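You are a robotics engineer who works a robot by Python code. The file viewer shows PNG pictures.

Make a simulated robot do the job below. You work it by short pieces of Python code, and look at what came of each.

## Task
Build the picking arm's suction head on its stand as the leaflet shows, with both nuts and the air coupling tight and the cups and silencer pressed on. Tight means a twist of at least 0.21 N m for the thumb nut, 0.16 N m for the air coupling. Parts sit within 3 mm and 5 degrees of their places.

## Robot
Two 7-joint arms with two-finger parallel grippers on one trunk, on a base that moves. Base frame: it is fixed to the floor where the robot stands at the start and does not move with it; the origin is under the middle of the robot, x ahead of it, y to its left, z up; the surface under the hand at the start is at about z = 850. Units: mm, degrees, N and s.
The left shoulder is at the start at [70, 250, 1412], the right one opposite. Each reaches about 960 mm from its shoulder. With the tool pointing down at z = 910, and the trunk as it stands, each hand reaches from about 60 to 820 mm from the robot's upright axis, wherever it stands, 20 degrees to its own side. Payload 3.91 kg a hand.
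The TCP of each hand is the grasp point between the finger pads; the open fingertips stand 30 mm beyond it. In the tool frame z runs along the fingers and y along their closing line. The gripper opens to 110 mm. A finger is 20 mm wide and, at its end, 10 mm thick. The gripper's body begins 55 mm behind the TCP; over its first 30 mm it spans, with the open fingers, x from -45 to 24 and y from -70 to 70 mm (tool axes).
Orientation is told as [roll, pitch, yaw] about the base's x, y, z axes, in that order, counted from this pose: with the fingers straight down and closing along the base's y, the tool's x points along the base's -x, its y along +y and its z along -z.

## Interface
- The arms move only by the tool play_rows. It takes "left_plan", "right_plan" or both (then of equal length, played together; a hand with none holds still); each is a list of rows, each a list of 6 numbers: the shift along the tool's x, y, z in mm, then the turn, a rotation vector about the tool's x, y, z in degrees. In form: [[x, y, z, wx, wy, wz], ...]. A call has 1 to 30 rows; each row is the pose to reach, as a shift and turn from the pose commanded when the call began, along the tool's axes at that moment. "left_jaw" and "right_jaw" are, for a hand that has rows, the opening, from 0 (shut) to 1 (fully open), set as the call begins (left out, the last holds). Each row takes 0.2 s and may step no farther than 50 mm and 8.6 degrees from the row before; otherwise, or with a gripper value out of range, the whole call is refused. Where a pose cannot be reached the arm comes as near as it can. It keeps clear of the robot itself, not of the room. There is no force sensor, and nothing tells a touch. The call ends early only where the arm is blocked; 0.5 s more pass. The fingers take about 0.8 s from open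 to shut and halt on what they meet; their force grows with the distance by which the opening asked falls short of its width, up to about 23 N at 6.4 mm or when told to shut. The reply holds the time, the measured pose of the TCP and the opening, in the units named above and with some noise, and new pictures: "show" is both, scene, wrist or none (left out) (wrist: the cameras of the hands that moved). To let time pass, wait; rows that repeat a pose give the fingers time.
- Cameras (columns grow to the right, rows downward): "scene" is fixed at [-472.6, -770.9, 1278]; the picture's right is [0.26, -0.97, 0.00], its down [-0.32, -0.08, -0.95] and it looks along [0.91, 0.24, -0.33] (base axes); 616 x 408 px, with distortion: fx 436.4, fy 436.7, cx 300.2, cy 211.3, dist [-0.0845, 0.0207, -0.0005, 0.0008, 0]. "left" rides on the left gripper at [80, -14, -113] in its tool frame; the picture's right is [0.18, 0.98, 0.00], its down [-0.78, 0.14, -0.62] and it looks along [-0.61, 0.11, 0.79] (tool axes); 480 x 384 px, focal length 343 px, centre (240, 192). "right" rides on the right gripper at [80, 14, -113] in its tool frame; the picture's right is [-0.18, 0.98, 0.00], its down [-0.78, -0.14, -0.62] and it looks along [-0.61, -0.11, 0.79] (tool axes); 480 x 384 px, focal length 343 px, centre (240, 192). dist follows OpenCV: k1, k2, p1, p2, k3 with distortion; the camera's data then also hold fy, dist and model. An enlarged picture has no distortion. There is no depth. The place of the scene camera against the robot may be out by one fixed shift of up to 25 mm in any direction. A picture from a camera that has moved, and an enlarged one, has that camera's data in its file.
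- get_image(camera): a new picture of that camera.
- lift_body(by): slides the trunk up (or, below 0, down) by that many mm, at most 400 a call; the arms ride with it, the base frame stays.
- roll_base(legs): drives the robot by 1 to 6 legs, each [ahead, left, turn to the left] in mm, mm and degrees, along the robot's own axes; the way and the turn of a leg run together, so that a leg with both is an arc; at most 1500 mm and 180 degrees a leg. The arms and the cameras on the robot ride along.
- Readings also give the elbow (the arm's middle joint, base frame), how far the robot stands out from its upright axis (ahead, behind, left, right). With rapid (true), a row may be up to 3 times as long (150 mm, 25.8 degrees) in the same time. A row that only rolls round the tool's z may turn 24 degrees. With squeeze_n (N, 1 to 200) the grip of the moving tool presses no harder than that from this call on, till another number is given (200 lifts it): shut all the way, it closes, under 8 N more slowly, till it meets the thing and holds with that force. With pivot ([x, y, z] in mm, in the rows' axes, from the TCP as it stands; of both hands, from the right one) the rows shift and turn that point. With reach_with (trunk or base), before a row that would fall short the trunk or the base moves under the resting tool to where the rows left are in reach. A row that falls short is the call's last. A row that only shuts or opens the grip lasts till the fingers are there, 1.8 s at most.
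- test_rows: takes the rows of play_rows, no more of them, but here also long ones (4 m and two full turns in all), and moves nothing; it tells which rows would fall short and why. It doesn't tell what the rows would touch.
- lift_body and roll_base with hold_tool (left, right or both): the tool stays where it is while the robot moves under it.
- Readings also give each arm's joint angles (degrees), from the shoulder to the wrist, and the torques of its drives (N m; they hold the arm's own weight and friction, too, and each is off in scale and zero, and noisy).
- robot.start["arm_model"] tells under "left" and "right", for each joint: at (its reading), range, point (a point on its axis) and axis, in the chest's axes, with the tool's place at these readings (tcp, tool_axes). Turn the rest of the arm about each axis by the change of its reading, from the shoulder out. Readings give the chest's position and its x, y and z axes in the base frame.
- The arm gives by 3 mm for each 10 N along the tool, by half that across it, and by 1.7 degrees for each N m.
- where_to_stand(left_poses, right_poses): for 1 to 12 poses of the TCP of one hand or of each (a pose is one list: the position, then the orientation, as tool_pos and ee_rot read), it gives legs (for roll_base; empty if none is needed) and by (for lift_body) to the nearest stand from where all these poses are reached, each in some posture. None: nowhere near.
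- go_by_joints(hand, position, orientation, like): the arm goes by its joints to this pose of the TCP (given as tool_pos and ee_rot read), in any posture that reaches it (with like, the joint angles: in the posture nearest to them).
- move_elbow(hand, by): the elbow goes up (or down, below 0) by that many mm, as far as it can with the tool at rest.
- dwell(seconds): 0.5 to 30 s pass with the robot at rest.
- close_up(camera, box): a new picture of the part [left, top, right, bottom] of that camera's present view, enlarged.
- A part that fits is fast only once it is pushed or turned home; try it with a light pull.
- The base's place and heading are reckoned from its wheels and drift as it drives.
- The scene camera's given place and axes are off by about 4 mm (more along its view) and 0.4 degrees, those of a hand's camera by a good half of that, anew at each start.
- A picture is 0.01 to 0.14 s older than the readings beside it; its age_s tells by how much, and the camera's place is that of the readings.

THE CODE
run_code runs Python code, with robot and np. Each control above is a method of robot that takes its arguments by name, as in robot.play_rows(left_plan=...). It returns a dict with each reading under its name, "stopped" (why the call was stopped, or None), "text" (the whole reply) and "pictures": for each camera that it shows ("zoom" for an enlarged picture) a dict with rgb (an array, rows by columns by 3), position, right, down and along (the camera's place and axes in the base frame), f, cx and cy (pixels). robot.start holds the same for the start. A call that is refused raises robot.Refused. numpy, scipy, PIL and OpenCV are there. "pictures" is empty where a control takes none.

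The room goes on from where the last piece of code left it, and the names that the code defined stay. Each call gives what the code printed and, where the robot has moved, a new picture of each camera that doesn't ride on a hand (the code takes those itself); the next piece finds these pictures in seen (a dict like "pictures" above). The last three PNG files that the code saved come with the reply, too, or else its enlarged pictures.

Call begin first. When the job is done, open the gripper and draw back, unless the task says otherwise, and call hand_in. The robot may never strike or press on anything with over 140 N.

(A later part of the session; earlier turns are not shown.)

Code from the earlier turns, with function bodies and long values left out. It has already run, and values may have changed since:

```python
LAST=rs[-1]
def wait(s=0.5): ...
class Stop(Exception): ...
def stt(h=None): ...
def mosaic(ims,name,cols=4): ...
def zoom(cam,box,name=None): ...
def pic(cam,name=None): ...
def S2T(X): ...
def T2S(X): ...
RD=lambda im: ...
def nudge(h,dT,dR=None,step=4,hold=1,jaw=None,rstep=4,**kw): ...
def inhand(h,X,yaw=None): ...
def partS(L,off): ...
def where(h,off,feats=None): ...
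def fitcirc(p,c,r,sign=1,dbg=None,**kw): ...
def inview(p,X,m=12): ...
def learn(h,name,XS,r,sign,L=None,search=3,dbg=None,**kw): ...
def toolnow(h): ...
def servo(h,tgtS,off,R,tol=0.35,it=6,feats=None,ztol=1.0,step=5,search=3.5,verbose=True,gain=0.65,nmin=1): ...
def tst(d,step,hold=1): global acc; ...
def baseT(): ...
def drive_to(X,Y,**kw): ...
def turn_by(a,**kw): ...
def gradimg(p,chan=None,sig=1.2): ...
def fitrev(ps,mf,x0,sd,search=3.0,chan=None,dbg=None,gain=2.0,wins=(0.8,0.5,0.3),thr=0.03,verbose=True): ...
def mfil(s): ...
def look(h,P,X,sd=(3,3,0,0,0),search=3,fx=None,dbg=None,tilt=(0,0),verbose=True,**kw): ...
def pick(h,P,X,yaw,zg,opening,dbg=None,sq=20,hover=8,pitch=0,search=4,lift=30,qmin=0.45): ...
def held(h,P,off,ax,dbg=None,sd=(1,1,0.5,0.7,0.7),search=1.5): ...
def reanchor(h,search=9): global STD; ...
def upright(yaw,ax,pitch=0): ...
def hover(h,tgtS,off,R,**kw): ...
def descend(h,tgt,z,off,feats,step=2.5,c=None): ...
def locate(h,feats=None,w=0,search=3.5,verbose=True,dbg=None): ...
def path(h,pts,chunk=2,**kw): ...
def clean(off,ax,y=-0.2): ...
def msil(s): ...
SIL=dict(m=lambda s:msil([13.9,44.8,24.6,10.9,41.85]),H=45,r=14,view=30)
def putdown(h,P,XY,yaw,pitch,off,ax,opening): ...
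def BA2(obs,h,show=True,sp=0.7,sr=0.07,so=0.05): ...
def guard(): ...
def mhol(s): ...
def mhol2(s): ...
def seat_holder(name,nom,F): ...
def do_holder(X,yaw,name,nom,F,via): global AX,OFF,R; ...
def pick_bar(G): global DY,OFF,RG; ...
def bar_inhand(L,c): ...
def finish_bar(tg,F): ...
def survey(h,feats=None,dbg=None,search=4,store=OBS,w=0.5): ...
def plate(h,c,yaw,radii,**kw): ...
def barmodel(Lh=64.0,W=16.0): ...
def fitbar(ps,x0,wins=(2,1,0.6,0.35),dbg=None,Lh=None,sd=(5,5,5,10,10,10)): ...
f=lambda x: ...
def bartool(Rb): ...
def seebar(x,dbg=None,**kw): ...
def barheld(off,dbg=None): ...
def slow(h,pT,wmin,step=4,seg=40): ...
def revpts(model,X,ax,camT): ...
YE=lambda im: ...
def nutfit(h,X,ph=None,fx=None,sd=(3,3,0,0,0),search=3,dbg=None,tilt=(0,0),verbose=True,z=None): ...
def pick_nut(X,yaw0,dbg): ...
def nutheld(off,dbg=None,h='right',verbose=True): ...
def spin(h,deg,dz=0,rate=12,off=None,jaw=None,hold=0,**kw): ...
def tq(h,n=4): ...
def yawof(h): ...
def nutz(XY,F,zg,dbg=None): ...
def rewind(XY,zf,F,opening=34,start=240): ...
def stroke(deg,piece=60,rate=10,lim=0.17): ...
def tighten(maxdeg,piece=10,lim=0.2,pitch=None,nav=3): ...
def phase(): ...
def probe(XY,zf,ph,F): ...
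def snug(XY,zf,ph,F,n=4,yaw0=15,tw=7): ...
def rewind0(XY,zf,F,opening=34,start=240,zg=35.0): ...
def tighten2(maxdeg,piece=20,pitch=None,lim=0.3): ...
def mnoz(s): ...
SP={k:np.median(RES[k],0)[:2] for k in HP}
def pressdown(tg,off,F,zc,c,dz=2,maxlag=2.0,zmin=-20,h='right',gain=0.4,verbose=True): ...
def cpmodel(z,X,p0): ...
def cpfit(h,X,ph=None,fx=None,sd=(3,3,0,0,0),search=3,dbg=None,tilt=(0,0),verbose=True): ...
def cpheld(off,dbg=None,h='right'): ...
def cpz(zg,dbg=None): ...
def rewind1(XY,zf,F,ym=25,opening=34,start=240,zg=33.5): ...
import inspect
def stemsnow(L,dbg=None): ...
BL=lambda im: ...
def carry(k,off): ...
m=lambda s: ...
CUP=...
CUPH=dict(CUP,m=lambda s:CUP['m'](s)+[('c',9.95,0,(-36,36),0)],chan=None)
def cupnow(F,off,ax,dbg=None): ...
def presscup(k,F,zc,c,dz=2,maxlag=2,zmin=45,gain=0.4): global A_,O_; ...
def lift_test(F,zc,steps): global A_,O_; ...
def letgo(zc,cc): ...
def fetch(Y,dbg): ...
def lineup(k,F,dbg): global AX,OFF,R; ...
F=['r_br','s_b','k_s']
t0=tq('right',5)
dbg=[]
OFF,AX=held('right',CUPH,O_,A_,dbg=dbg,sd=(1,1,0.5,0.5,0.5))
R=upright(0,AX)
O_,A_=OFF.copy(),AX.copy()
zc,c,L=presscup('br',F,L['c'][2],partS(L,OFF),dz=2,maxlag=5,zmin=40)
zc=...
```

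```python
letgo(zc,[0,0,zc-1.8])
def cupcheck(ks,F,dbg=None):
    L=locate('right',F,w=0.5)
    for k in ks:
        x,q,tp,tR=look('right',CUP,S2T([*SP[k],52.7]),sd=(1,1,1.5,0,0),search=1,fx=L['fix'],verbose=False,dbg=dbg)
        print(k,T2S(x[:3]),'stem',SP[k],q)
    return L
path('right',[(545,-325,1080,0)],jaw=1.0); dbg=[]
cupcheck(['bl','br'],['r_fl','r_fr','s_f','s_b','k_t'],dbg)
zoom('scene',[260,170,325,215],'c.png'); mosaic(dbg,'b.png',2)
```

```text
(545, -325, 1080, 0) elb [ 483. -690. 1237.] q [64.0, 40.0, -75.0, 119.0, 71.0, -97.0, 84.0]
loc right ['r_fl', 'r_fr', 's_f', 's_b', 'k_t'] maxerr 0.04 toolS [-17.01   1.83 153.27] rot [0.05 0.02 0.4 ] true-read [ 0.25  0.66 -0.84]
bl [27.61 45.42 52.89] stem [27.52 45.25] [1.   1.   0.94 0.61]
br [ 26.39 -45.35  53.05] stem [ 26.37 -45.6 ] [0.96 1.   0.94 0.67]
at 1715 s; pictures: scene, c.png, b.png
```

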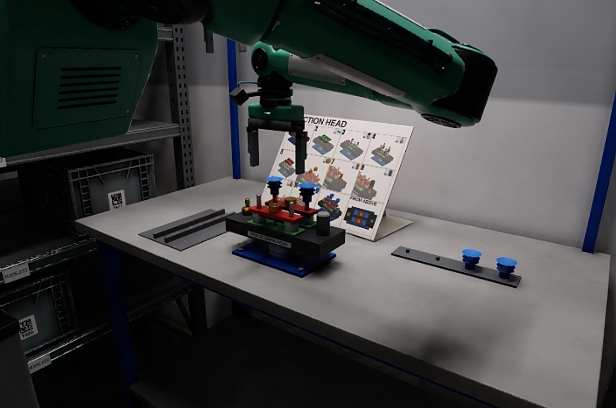

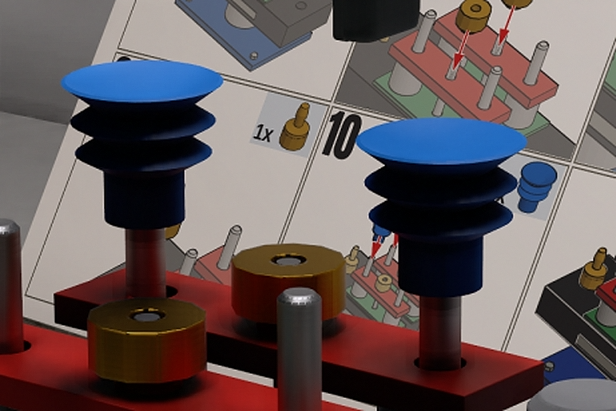

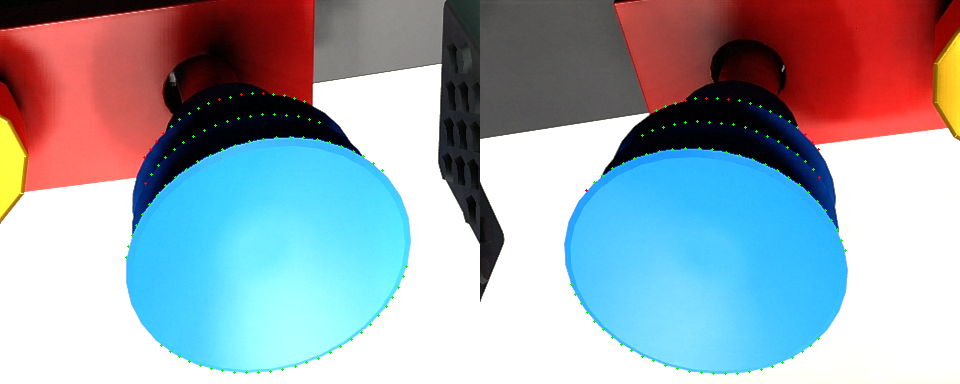

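```python
dbg=[]
path('right',[(600,-480,1085,0)],jaw=52/110)
OFF,AX=fetch(-691,dbg); print(LAST['right_width'])
F=['r_fl','r_fr','s_f','s_b','k_t','r_br']
L=lineup('fl',F,dbg)
mosaic(dbg,'b.png',3); pic('right','a.png'); zoom('scene',[242,172,282,212],'c.png')
```

```text
(600, -480, 1085, 0) elb [ 409. -804. 1277.] q [62.0, 60.0, -71.0, 116.0, 75.0, -91.0, 63.0]
(680, -691, 1080, 0) elb [ 345. -849. 1312.] q [61.0, 73.0, -69.0, 94.0, 82.0, -84.0, 29.0]
(730, -691, 960, 0) elb [ 389. -812. 1264.] q [56.0, 62.0, -73.0, 76.0, 78.0, -73.0, 23.0]
look [ 729.53 -691.1   857.      0.      0.  ] q [0.96 0.08 0.78 1.  ] rel [ -0.34   0.87 -72.11]
look [ 730.37 -690.55  857.      0.      0.  ] q [0.96 0.42 0.94 1.  ] rel [ -1.18  -0.21 -37.88]
look [ 729.94 -690.01  857.      0.      0.  ] q [0.85 0.   0.94 1.  ] rel [ -0.53  -0.5  -36.98]
width 38.6
look [ 730.04 -689.    856.1     0.      0.  ] q [0.77 0.92 1.   1.  ] rel [ -0.27   0.23 -38.14]
held off [-0.05  0.1  38.56] was [ 0.2   0.29 38.14] tilt [0.12 0.23] q [0.92 0.35 0.94 0.94]
held off [ 0.02 -0.08 38.16] was [-0.05  0.1  38.56] tilt [0.31 0.51] q [0.92 0.96 0.94 0.94 0.93]
38.6
left T [ 709.56  -21.73 1320.9 ] [ 0.  -0.2  0. ] w 110.1 q [97.2, 23.4, -80.0, 73.3, -87.7, 103.8, -139.3] elbT [ 420.  196. 1425.]
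right T [ 534.39 -278.29 1080.6 ] [-0.1  0.   0. ] w 38.6 q [63.8, 33.4, -76.1, 116.9, 69.8, -98.6, 89.0] elbT [ 504. -644. 1225.]
held off [ 0.1  -0.08 38.01] was [ 0.02 -0.08 38.16] tilt [0.31 0.54] q [0.88 1.   0.83 0.89 0.86]
loc right ['r_fl', 'r_fr', 's_f', 'k_t', 'r_br'] maxerr 0.08 toolS [-27.67  46.09 152.35] rot [-0.16 -0.04  0.18] true-read [-1.02 -1.02  0.14]
[-27.74  45.91 114.35]
held off [-0.02 -0.09 38.03] was [ 0.1  -0.08 38.01] tilt [0.44 0.58] q [1.   0.73 0.83 0.83 1.  ]
 part [-27.42  45.18  74.51] rot err [-0.12 -0.35 -0.21] ['r_fl', 'r_fr', 's_f', 'k_t', 'r_br'] maxerr 0.10
 part [-27.45  44.98  69.39] rot err [0.04 0.3  0.34] ['r_fl', 'r_fr', 's_f', 'k_t', 'r_br'] maxerr 0.06
 part [-26.36  45.19  69.62] rot err [ 0.38 -0.06 -0.15] ['r_fl', 'r_fr', 's_f', 'k_t', 'r_br'] maxerr 0.08
at 1754 s; pictures: scene, b.png, a.png, c.png
```

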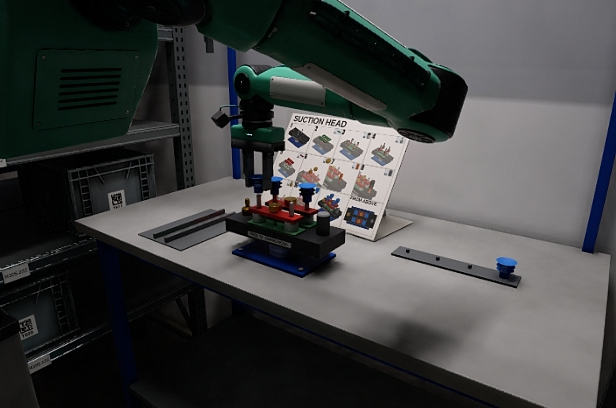

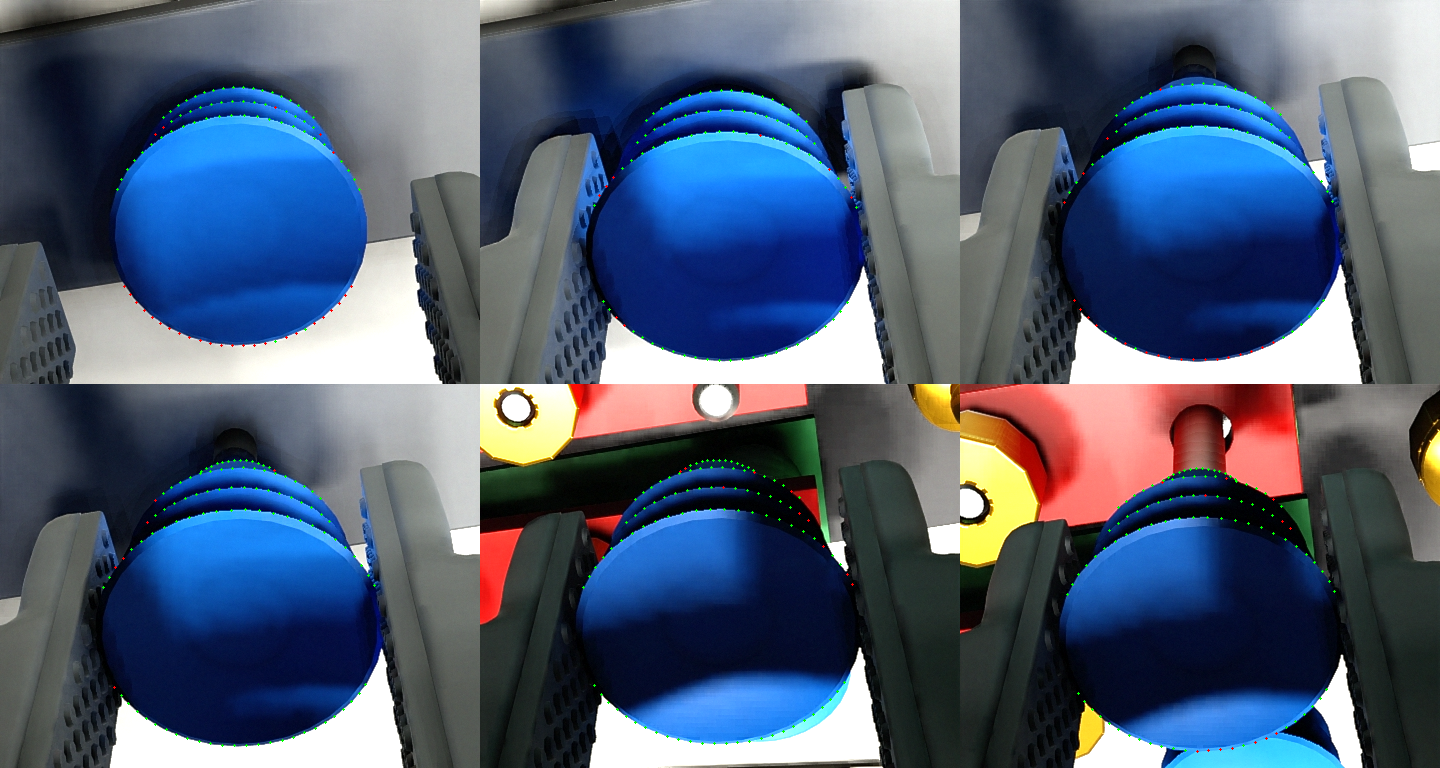

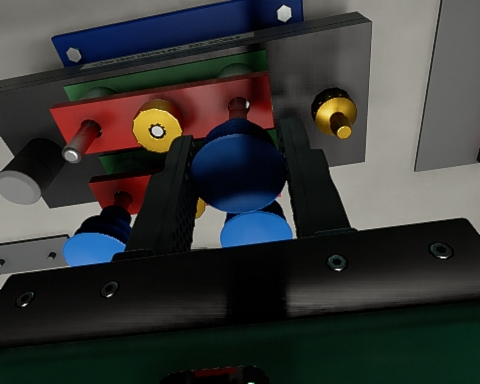

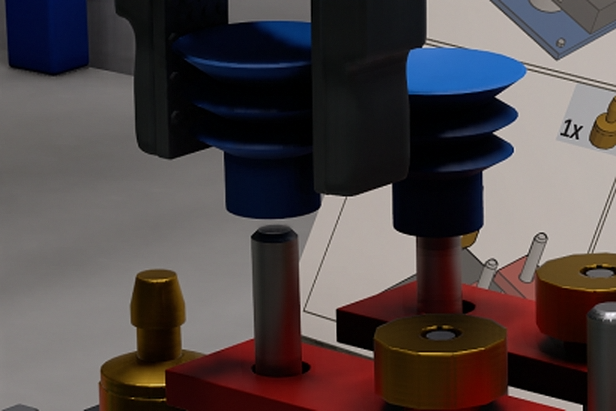

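```python
def seatcup(k,F,L):
    global O_,A_,t0
    O_,A_=OFF.copy(),AX.copy(); t0=tq('right',5)
    zc,c,L=presscup(k,F,L['c'][2],partS(L,OFF),dz=2,maxlag=5,zmin=40)
    t=tq('right',4)-t0; print('pressed',t)
    if c[2]>54.5: raise Stop('not down')
    zc,cc=lift_test(F,zc,[c[2]-1.5-zc]); t=tq('right',4)-t0; print(t)
    for d in (0.7,0.6,0.5,0.5,0.5):
        if t[0]>1.0 and t[2]>0.6: break
        zc,cc=lift_test(F,zc,[d]); t=tq('right',4)-t0; print(t)
        if cc[2]>c[2]+0.8: print('came up'); break
    return zc,cc
F=['r_fr','s_f','k_t','r_br']
zc,cc=seatcup('fl',F,L)
zoom('scene',[242,172,282,212],'c.png')
```

```text
cmd 67.6 hand [-27.7   44.69  66.98] lag -0.6 cup [-27.73  44.69  67.12] tilt [0.04 0.39] q 0.93 4 [19.22, 2.13, 9.4, 3.88] 38.6
cmd 65.6 hand [-25.91  45.02  64.69] lag -0.9 cup [-25.91  45.06  64.81] tilt [0.13 0.27] q 0.91 4 [19.14, 2.09, 9.43, 3.74] 38.6
cmd 63.6 hand [-26.26  45.36  63.28] lag -0.3 cup [-26.23  45.38  63.34] tilt [-0.01  0.34] q 0.89 4 [18.74, 1.17, 8.93, 3.61] 38.6
cmd 61.6 hand [-26.55  45.59  61.59] lag -0.0 cup [-26.52  45.6   61.65] tilt [-0.04  0.36] q 0.87 4 [19.18, 0.59, 9.13, 3.9] 38.6
cmd 59.6 hand [-26.02  44.72  59.61] lag -0.0 cup [-25.97  44.83  59.74] tilt [-0.06  0.12] q 0.77 4 [19.08, 2.28, 9.18, 3.26] 38.6
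cmd 57.6 hand [-26.84  44.79  57.25] lag -0.4 cup [-27.13  44.98  57.63] tilt [0.18 0.06] q 0.77 4 [18.88, 1.87, 8.84, 3.93] 38.6
cmd 55.6 hand [-26.89  45.28  55.14] lag -0.5 cup [-27.16  45.38  55.67] tilt [0.03 0.29] q 0.77 4 [18.72, 0.53, 8.69, 3.56] 38.6
cmd 53.6 hand [-26.71  45.54  52.9 ] lag -0.7 cup [-26.94  45.55  53.44] tilt [-0.03  0.39] q 0.81 4 [19.17, 1.19, 8.8, 3.68] 38.6
cmd 51.6 hand [-26.54  45.12  52.52] lag 0.9 cup [-26.72  45.19  53.03] tilt [-0.1  -0.07] q 0.79 4 [18.3, 0.85, 7.6, 3.75] 38.6
cmd 49.6 hand [-26.51  45.11  52.51] lag 2.9 cup [-26.73  45.14  53.07] tilt [-0.07 -0.05] q 0.82 4 [17.49, 2.76, 6.78, 2.41] 38.6
cmd 47.6 hand [-26.46  45.14  52.51] lag 4.9 cup [-26.75  45.14  53.1 ] tilt [-0.12  0.04] q 0.86 4 [15.51, 1.44, 5.21, 2.1] 38.6
cmd 45.6 hand [-26.4   45.18  52.51] lag 6.9 cup [-26.67  45.14  53.04] tilt [-0.06  0.07] q 0.80 4 [13.61, 1.66, 4.35, 1.71] 38.6
pressed [-6.28 -0.14 -4.71 -2.23 -0.01  0.53 -0.02]
cmd 51.0 hand [-26.44  45.28  52.48] lag 1.5 cup [-26.69  45.25  53.1 ] tilt [0.02 0.04] q 0.81 4 [17.46, 1.85, 7.67, 3.37] 38.6
[-1.86 -0.47 -1.53 -0.39  0.05  0.11  0.02]
cmd 51.7 hand [-26.53  45.33  52.47] lag 0.8 cup [-26.69  45.27  53.1 ] tilt [-0.15  0.17] q 0.78 4 [18.98, 1.69, 8.75, 4.32] 38.7
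[-1.08 -0.91 -0.87  0.17  0.17  0.13 -0.02]
cmd 52.3 hand [-26.61  45.36  52.46] lag 0.2 cup [-26.74  45.26  53.08] tilt [-0.16  0.23] q 0.84 4 [17.83, 1.1, 8.04, 3.61] 38.7
[-1.27 -0.67 -1.17  0.05  0.17  0.12  0.02]
cmd 52.8 hand [-26.65  45.38  52.47] lag -0.3 cup [-26.78  45.35  53.05] tilt [-0.11  0.1 ] q 0.78 4 [18.94, 1.39, 9.05, 4.27] 38.7
[-0.21 -1.12 -0.18  0.61  0.24  0.1   0.04]
cmd 53.3 hand [-26.7   45.4   52.47] lag -0.8 cup [-26.81  45.36  53.06] tilt [-0.14  0.12] q 0.81 4 [19.41, 0.9, 8.98, 3.93] 38.7
[-0.02 -0.73 -0.01  0.54  0.13  0.16 -0.04]
cmd 53.8 hand [-26.73  45.42  52.48] lag -1.3 cup [-26.88  45.32  53.12] tilt [-0.14  0.19] q 0.76 4 [19.28, 0.94, 8.9, 4.23] 38.7
[ 0.02 -0.76  0.15  0.5   0.14  0.1   0.  ]
at 1786 s; pictures: scene, c.png
```

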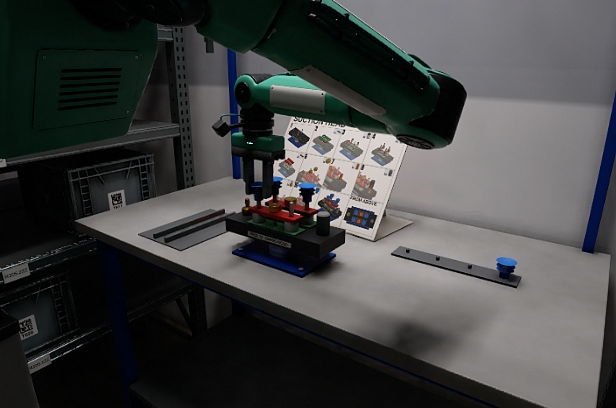

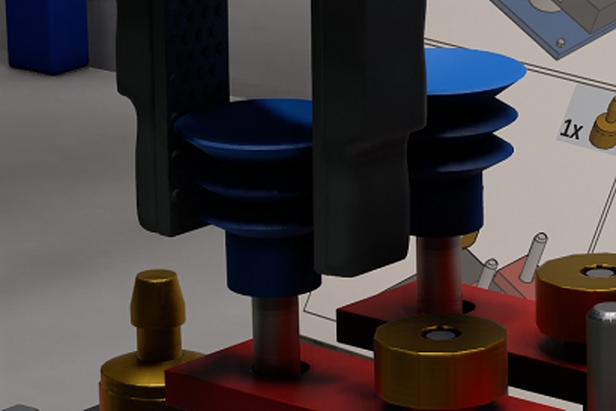

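```python
for d in (0.6,0.5):
    zc,cc=lift_test(F,zc,[d]); t=tq('right',4)-t0; print(t)
    if t[0]>0.9 or t[2]>0.7: break
zoom('scene',[242,172,282,212],'c.png')
```

```text
cmd 54.4 hand [-26.76  45.44  52.48] lag -1.9 cup [-26.86  45.37  53.05] tilt [-0.09  0.19] q 0.80 4 [19.86, 1.17, 10.33, 4.74] 38.7
[ 1.21 -1.25  0.79  1.09  0.14  0.12 -0.02]
at 1788 s; pictures: scene, c.png
```

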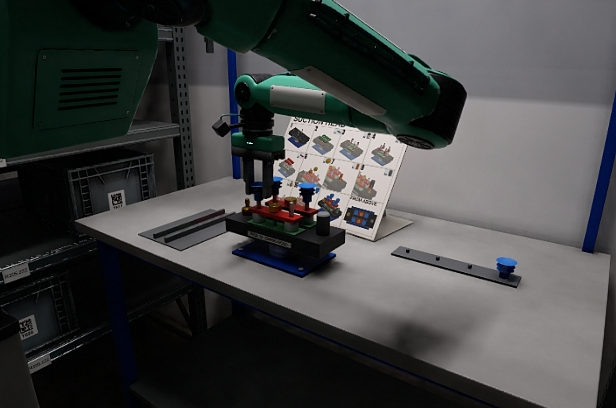

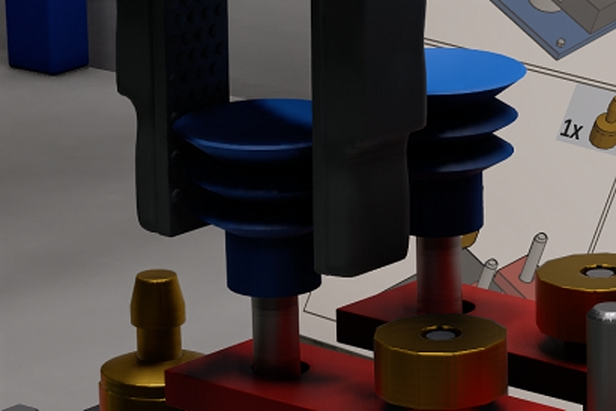

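```python
letgo(zc,[0,0,zc-1.8])
dbg=[]
path('right',[(600,-480,1085,0)],jaw=52/110)
OFF,AX=fetch(-760,dbg); print(LAST['right_width'])
F=['r_fl','r_fr','s_f','s_b','k_s']
L=lineup('fr',F,dbg)
mosaic(dbg,'b.png',3); pic('right','a.png'); zoom('scene',[272,177,312,217],'c.png')
```

```text
(600, -480, 1085, 0) elb [ 409. -800. 1278.] q [62.0, 60.0, -71.0, 116.0, 75.0, -91.0, 62.0]
(680, -760, 1080, 0) elb [ 322. -860. 1327.] q [59.0, 77.0, -67.0, 88.0, 84.0, -82.0, 20.0]
(730, -760, 960, 0) elb [ 378. -817. 1268.] q [54.0, 64.0, -70.0, 68.0, 81.0, -72.0, 13.0]
look [ 730.18 -760.64  857.      0.      0.  ] q [0.88 0.92 0.83 1.  ] rel [ -0.12  -0.54 -74.86]
look [ 729.54 -761.13  857.      0.      0.  ] q [0.92 0.04 1.   1.  ] rel [  0.6    0.28 -36.15]
width 38.5
look [ 729.89 -761.91  856.79    0.      0.  ] q [0.85 0.77 1.   0.94] rel [  1.62   0.28 -36.6 ]
held off [-1.57  0.39 36.68] was [-1.65  0.29 36.6 ] tilt [-0.17 -0.24] q [0.92 0.5  1.   0.94]
held off [-1.47  0.3  36.44] was [-1.57  0.39 36.68] tilt [-0.14 -0.08] q [0.92 0.96 1.   0.94 1.  ]
38.5
left T [ 710.49  -21.91 1322.3 ] [ 0.1 -0.2  0. ] w 110.1 q [97.2, 23.4, -80.0, 73.2, -87.7, 103.8, -139.3] elbT [ 419.  197. 1422.]
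right T [ 532.17 -370.6  1078.1 ] [0.1 0.1 0. ] w 38.5 q [62.0, 47.7, -74.8, 123.6, 71.1, -95.0, 82.3] elbT [ 458. -733. 1244.]
held off [-1.41  0.36 36.22] was [-1.47  0.3  36.44] tilt [-0.09 -0.09] q [0.81 0.73 1.   0.83 0.93]
loc right ['r_fr', 's_f', 'k_s'] maxerr 0.10 toolS [-28.61 -45.31 150.45] rot [0.04 0.04 0.24] true-read [-0.04 -0.11  0.74]
[-27.23 -44.91 114.23]
held off [-1.4  -0.2  36.15] was [-1.41  0.36 36.22] tilt [-0.16  0.77] q [0.92 0.77 1.   0.83 0.71]
 part [-28.3  -46.45  74.29] rot err [ 1.23  0.04 -0.19] ['r_fr', 's_f'] maxerr 0.03
 part [-27.52 -45.4   68.67] rot err [-0.03  0.22  0.17] ['r_fl', 'r_fr', 's_f'] maxerr 0.13
 part [-27.6  -45.42  68.62] rot err [-0.04  0.21  0.18] ['r_fl', 'r_fr', 's_f'] maxerr 0.10
 part [-27.33 -43.89  68.29] rot err [0.   0.06 0.2 ] ['r_fl', 's_f'] maxerr 0.11
 part [-28.04 -45.61  70.3 ] rot err [-0.    0.09  0.03] ['r_fr', 's_f', 'k_s'] maxerr 0.10
 part [-27.45 -45.12  69.14] rot err [0.01 0.23 0.09] ['r_fr', 's_f'] maxerr 0.05
at 1835 s; pictures: scene, b.png, a.png, c.png
```

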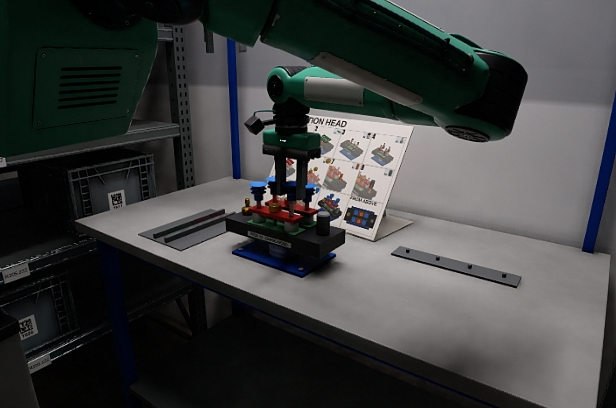

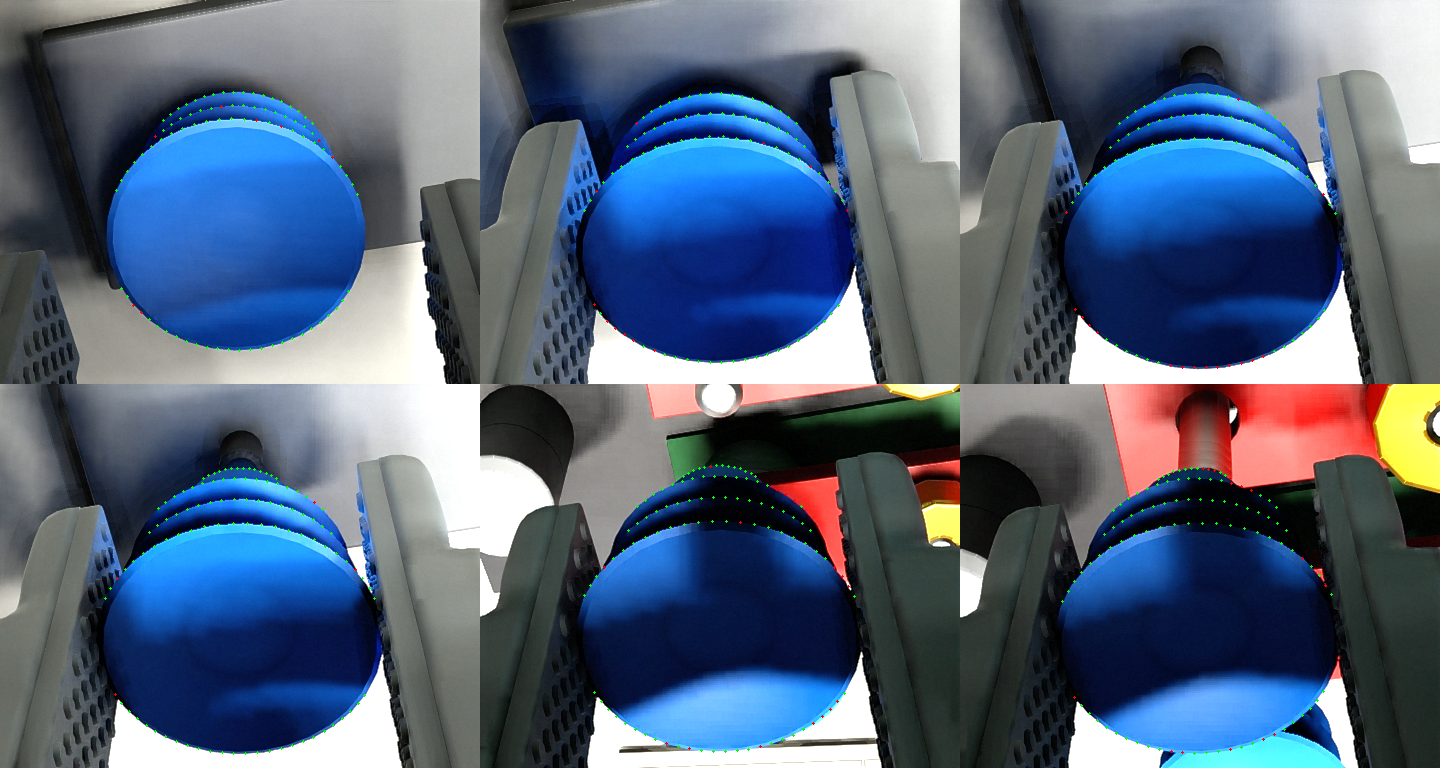

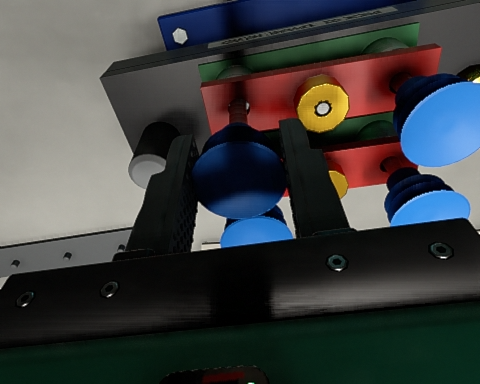

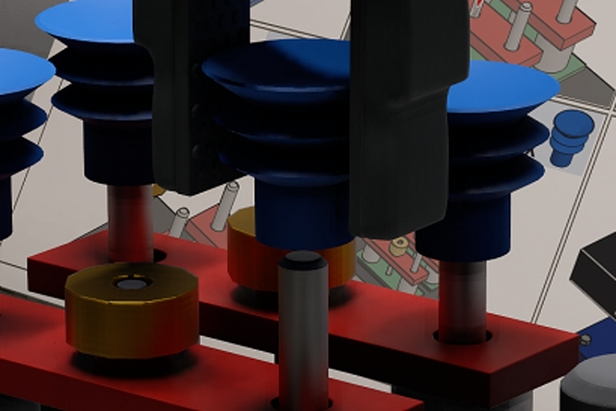

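```python
OFF=np.array([-1.42,0.15,36.25])
F=['r_fl','r_fr','s_f']
zc,cc=seatcup('fr',F,L)
zoom('scene',[272,177,312,217],'c.png')
```

```text
cmd 67.1 hand [-27.12 -44.41  67.08] lag -0.1 cup [-27.14 -44.98  67.32] tilt [-0.31  0.39] q 0.93 3 [17.04, 4.79, 8.77, 3.46] 38.1
cmd 65.1 hand [-27.58 -44.62  65.26] lag 0.1 cup [-27.61 -45.22  65.49] tilt [-0.25  0.51] q 0.93 2 [17.77, 4.8, 8.77, 3.31] 38.1
cmd 63.1 hand [-27.46 -45.1   63.43] lag 0.3 cup [-27.44 -45.71  63.63] tilt [-0.27  0.46] q 0.92 3 [15.74, 4.07, 8.09, 3.5] 38.1
cmd 61.1 hand [-27.36 -44.55  59.8 ] lag -1.3 cup [-27.32 -45.1   60.  ] tilt [-0.25  0.28] q 0.82 2 [16.13, 5.23, 8.52, 4.16] 38.1
cmd 59.1 hand [-27.73 -44.24  57.23] lag -1.9 cup [-27.89 -44.74  57.63] tilt [-0.08  0.21] q 0.83 2 [16.98, 5.27, 9.07, 4.11] 38.1
cmd 57.1 hand [-27.4  -44.82  57.31] lag 0.2 cup [-27.55 -45.32  57.65] tilt [-0.05  0.24] q 0.86 2 [15.94, 6.73, 8.0, 2.43] 38.1
cmd 55.1 hand [-27.47 -44.93  55.27] lag 0.1 cup [-27.78 -45.34  55.64] tilt [0.2  0.09] q 0.88 2 [16.04, 5.51, 8.26, 3.07] 38.1
cmd 53.1 hand [-27.11 -44.9   53.45] lag 0.3 cup [-27.45 -45.25  53.84] tilt [0.1  0.07] q 0.83 3 [15.9, 5.88, 7.84, 3.42] 38.1
cmd 51.1 hand [-27.35 -44.38  52.42] lag 1.3 cup [-27.66 -44.75  52.85] tilt [-0.11 -0.21] q 0.86 3 [14.72, 6.19, 6.53, 2.72] 38.1
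cmd 49.1 hand [-27.42 -44.45  52.54] lag 3.4 cup [-27.76 -44.81  53.01] tilt [-0.22 -0.24] q 0.81 2 [12.66, 7.4, 4.77, 2.47] 38.1
cmd 47.1 hand [-27.25 -44.46  52.32] lag 5.2 cup [-27.68 -44.8   52.84] tilt [ 0.01 -0.18] q 0.85 2 [11.74, 6.08, 3.83, 1.67] 38.1
pressed [-5.49  1.32 -4.83 -2.16 -0.01 -0.54  0.03]
cmd 50.8 hand [-27.31 -44.57  52.35] lag 1.5 cup [-27.77 -44.88  52.93] tilt [ 0.14 -0.23] q 0.83 2 [15.12, 6.76, 7.18, 3.03] 38.1
[-2.43  1.93 -2.02 -0.86  0.05 -0.81  0.01]
cmd 51.5 hand [-27.55 -44.69  52.39] lag 0.9 cup [-27.8  -45.03  52.84] tilt [-0.13 -0.27] q 0.85 2 [15.87, 6.95, 7.74, 3.65] 38.1
[-1.6   1.96 -1.35 -0.23  0.12 -0.89 -0.03]
cmd 52.1 hand [-27.69 -44.82  52.5 ] lag 0.4 cup [-27.91 -45.14  52.96] tilt [-0.21 -0.27] q 0.79 2 [15.49, 6.59, 7.35, 2.83] 38.1
[-1.7   1.85 -1.37 -0.44  0.12 -0.82 -0.02]
cmd 52.6 hand [-27.75 -44.93  52.51] lag -0.1 cup [-27.94 -45.19  52.92] tilt [-0.19 -0.36] q 0.81 2 [15.59, 6.39, 7.84, 2.87] 38.1
[-1.71  1.74 -1.2  -0.23  0.05 -0.76  0.  ]
cmd 53.1 hand [-27.87 -45.06  52.63] lag -0.5 cup [-28.08 -45.3   53.12] tilt [-0.16 -0.38] q 0.79 2 [16.14, 7.09, 8.07, 3.61] 38.1
[-0.77  2.19 -0.82  0.05  0.13 -0.97 -0.01]
cmd 53.6 hand [-27.94 -45.2   52.76] lag -0.9 cup [-28.13 -45.49  53.22] tilt [-0.08 -0.26] q 0.81 2 [17.57, 6.13, 9.04, 3.41] 38.1
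[ 0.44  1.39  0.27  0.12 -0.11 -0.7   0.03]
came up
at 1866 s; pictures: scene, c.png
```

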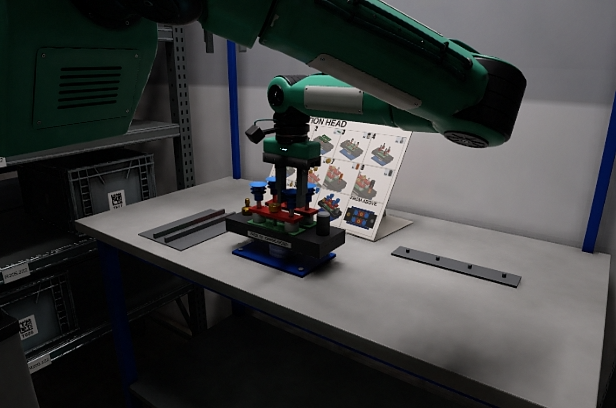

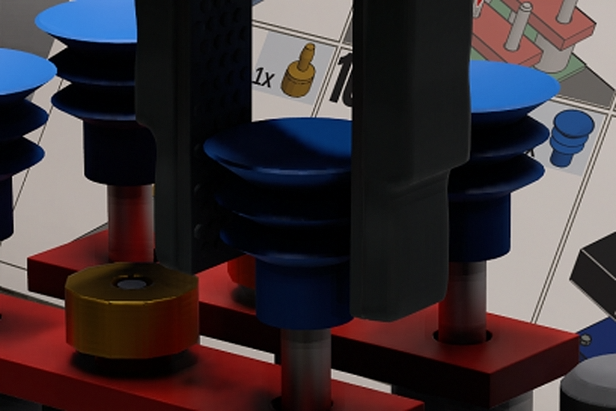

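```python
letgo(zc,[0,0,zc-1.2])
path('right',[(530,-325,1085,0)],jaw=1.0); dbg=[]
L=cupcheck(['bl','br','fl','fr'],['r_fl','r_fr','s_f','s_b','k_t'],dbg)
zoom('scene',[272,177,312,217],'c.png'); mosaic(dbg,'b.png',2); pic('right','a.png')
```

```text
(530, -325, 1085, 0) elb [ 485. -687. 1231.] q [63.0, 40.0, -75.0, 121.0, 71.0, -98.0, 86.0]
loc right ['s_f', 's_b', 'k_t'] maxerr 0.03 toolS [-30.3    2.63 156.04] rot [-0.27 -0.07  0.39] true-read [ 0.12 -0.56  0.32]
bl [27.4  45.4  53.06] stem [27.52 45.25] [0.96 1.   0.94 0.67]
br [ 26.17 -45.25  53.32] stem [ 26.37 -45.6 ] [0.96 1.   1.   0.56]
fl [-26.95  45.19  52.98] stem [-26.64  45.22] [1.   1.   0.67 0.67]
fr [-28.28 -45.47  53.41] stem [-27.67 -45.02] [1.   1.   0.56 0.33]
at 1872 s; pictures: scene, c.png, b.png, a.png
```

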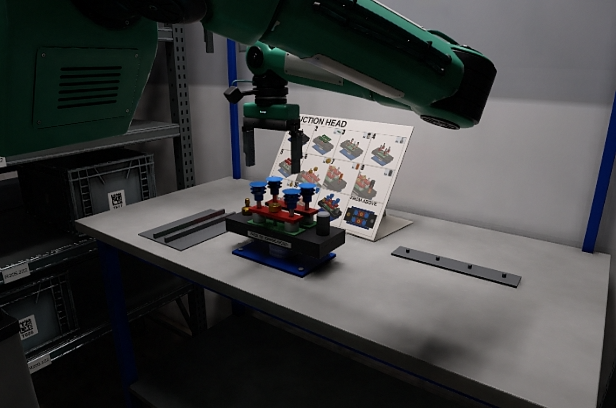

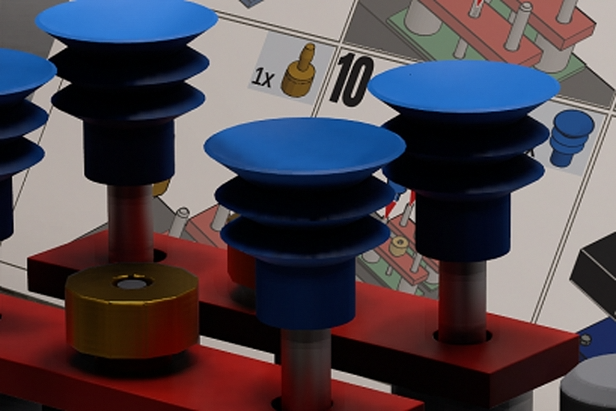

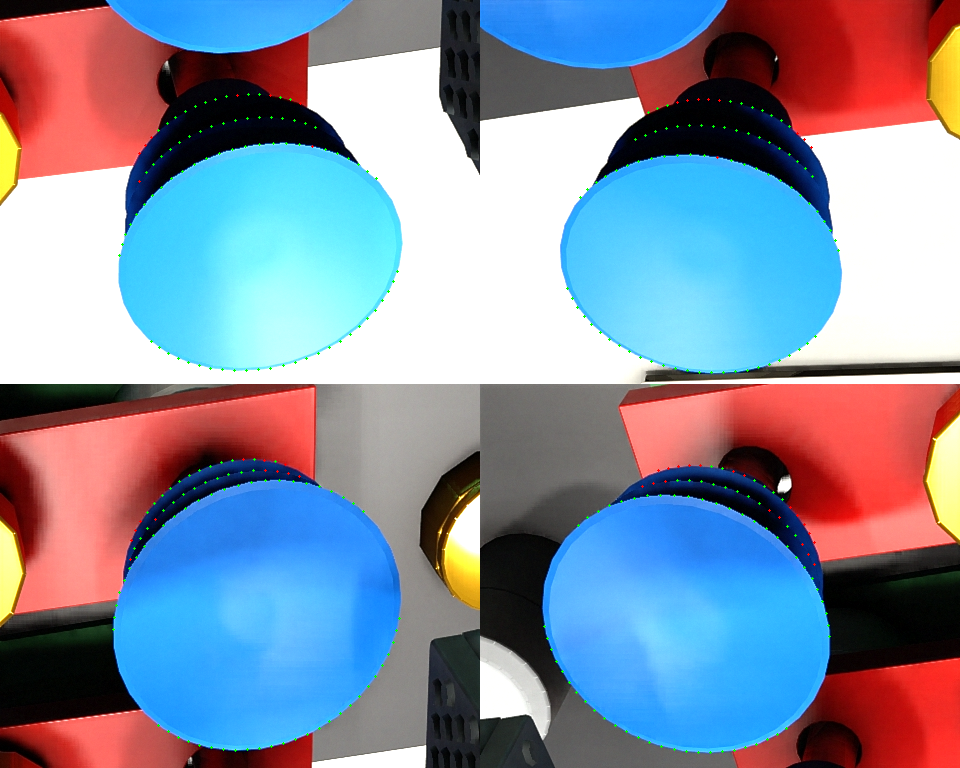

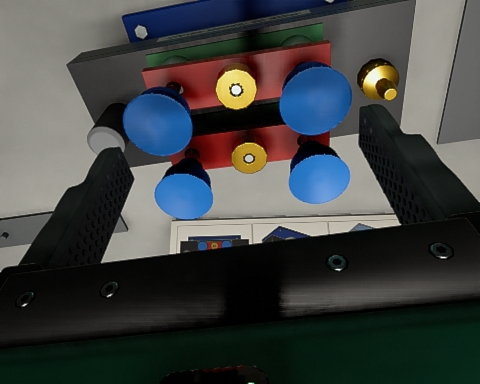

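```python
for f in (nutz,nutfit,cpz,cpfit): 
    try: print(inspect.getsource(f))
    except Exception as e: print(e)
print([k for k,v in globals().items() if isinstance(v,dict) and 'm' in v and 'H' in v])
for n in ('SIL','NUT','CPL'):
    if n in globals(): print(n,globals()[n]['m']([]),globals()[n]['H'])
```

```text
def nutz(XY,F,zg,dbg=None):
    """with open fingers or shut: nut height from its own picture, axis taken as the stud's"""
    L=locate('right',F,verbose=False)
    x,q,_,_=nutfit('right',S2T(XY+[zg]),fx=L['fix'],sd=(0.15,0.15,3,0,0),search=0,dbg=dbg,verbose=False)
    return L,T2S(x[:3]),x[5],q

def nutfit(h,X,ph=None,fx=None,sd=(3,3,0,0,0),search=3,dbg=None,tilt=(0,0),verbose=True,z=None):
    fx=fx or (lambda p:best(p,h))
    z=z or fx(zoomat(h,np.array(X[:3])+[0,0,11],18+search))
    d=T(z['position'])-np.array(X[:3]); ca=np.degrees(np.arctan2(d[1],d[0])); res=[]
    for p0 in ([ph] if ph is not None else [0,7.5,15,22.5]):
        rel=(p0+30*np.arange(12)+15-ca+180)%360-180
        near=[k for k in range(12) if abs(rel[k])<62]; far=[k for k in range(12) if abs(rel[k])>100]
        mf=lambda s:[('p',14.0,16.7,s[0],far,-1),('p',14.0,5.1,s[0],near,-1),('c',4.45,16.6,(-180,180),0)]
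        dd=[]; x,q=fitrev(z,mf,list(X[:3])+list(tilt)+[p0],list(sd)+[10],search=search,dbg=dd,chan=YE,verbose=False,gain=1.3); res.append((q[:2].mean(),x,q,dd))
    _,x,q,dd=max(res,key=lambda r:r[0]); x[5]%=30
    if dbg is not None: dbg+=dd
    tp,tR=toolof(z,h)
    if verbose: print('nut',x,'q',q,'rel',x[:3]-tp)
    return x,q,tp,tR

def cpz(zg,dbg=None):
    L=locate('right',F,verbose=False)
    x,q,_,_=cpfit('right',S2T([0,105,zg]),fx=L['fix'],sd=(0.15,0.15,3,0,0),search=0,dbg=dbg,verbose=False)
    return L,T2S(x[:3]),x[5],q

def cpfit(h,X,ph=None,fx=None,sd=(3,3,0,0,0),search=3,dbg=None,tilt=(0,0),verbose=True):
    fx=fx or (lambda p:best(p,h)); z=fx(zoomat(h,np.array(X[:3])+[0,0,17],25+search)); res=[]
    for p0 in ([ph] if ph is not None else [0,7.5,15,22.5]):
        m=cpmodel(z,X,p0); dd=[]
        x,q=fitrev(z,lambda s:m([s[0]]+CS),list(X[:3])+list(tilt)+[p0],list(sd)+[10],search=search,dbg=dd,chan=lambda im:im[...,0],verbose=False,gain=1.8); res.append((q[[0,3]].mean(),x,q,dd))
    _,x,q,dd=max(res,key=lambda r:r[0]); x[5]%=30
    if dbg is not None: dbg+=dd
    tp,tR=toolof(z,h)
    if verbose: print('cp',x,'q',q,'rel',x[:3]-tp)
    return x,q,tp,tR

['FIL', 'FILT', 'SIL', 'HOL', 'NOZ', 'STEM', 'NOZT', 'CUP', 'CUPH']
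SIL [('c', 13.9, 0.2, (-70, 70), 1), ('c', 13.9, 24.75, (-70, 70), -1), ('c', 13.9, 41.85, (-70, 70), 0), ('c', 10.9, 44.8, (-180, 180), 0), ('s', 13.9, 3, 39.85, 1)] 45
at 1872 s; pictures: none, as the robot has not moved
```

```python
dbg=[]; F=['s_f','s_b','k_t']
L=locate('right',F,w=0.5)
for XY in ([-27,0],[27,0]): print('nut',nutz(XY,F,34,dbg)[1:])
print('coupling',cpz(0.7,dbg)[1:])
path('right',[(540,-385,1080,0)]); L=locate('right',['s_f','s_b','k_t'],w=0.5)
x,q,tp,tR=look('right',SIL,S2T([0,-105,0.8]),sd=(0.1,0.1,2,0,0),search=0,fx=L['fix'],verbose=False,dbg=dbg); print('silencer',T2S(x[:3]),q)
mosaic(dbg,'b.png',2); pic('right','a.png')
```

```text
loc right ['s_f', 's_b', 'k_t'] maxerr 0.03 toolS [-30.28   2.58 156.01] rot [-0.27 -0.07  0.38] true-read [ 0.14 -0.6   0.29]
nut (array([-26.94,  -0.  ,  33.95]), np.float64(19.84716686046754), array([0.57, 1.  , 0.72]))
nut (array([26.97, -0.02, 33.89]), np.float64(2.3176005160671913), array([0.88, 0.8 , 0.51]))
coupling (array([  0.09, 104.82,   0.44]), np.float64(14.644074261086468), array([1.  , 0.7 , 0.33, 0.6 ]))
(540, -385, 1080, 0) elb [ 452. -746. 1249.] q [62.0, 50.0, -74.0, 124.0, 71.0, -94.0, 80.0]
loc right ['s_f', 's_b'] maxerr 0.01 toolS [-21.15 -61.13 152.75] rot [ 0.05 -0.24 -0.03] true-read [ 0.25 -0.48 -0.67]
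silencer [  -0.05 -104.97    0.48] [0.96 0.89 1.   0.5  0.75]
at 1874 s; pictures: scene, b.png, a.png
```

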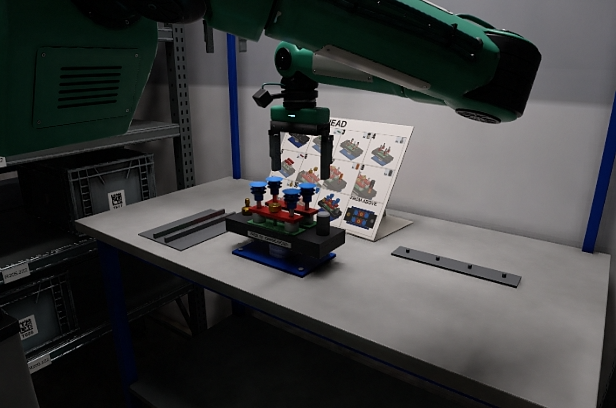

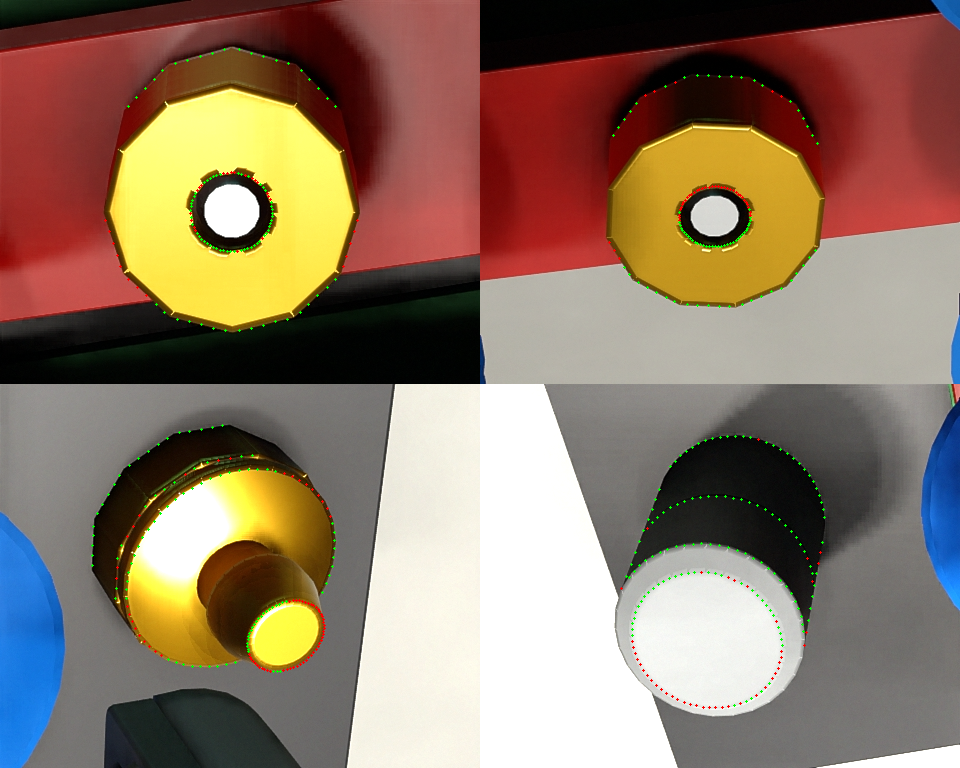

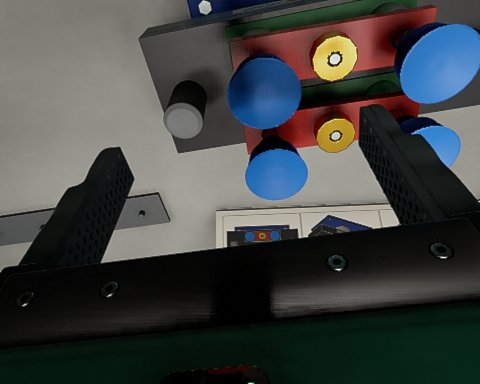

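```python
path('right',[(540,-420,1140,0),(560,-560,1200,0)],jaw=1.0)
robot.dwell(seconds=3); wait(0.5); stt()
zoom('scene',[215,165,365,280],'a.png'); zoom('scene',[240,168,345,240],'b.png'); zoom('scene',[70,100,616,400],'c.png')
```

```text
(540, -420, 1140, 0) elb [ 432. -776. 1281.] q [66.0, 56.0, -69.0, 126.0, 80.0, -98.0, 78.0]
(560, -560, 1200, 0) elb [ 340. -856. 1339.] q [68.0, 75.0, -63.0, 124.0, 89.0, -98.0, 57.0]
left T [ 710.15  -22.69 1322.6 ] [ 0.1 -0.1 -0.1] w 110.1 q [97.0, 23.4, -80.1, 73.2, -87.8, 103.7, -139.4] elbT [ 421.  195. 1426.]
right T [ 562.75 -560.25 1200.1 ] [-0.2 -0.1 -0.1] w 109.4 q [68.4, 75.0, -62.6, 123.6, 88.6, -98.5, 57.0] elbT [ 340. -856. 1339.]
at 1882 s; pictures: scene, a.png, b.png, c.png
```

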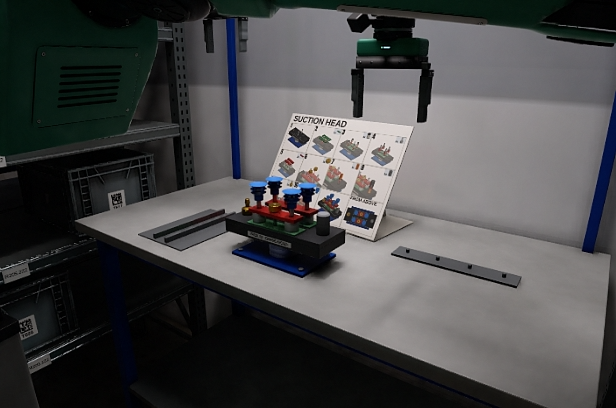

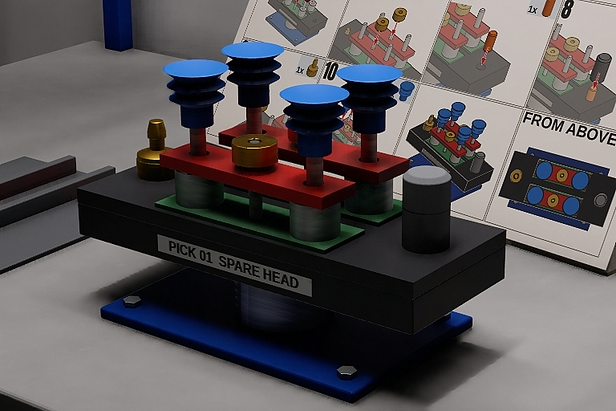

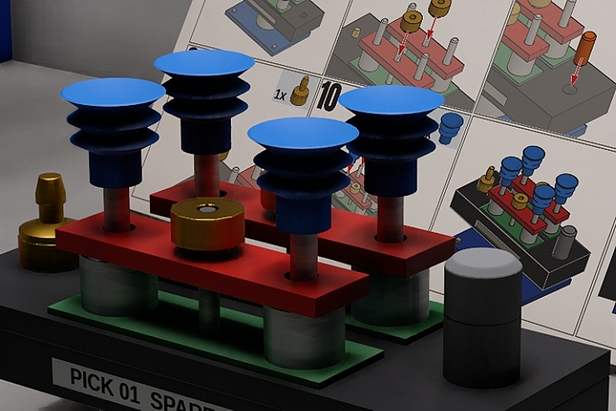

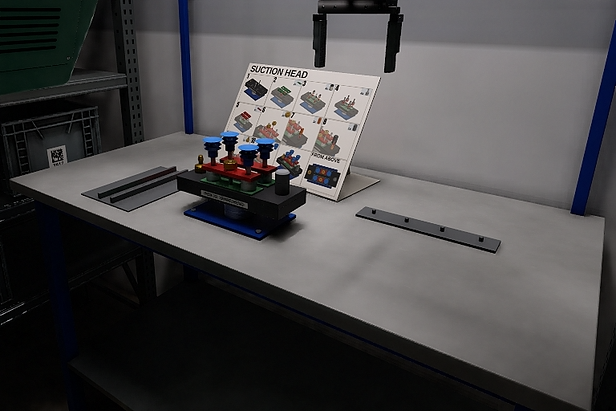

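Request:
hand_in()

```text
Handed in.
```

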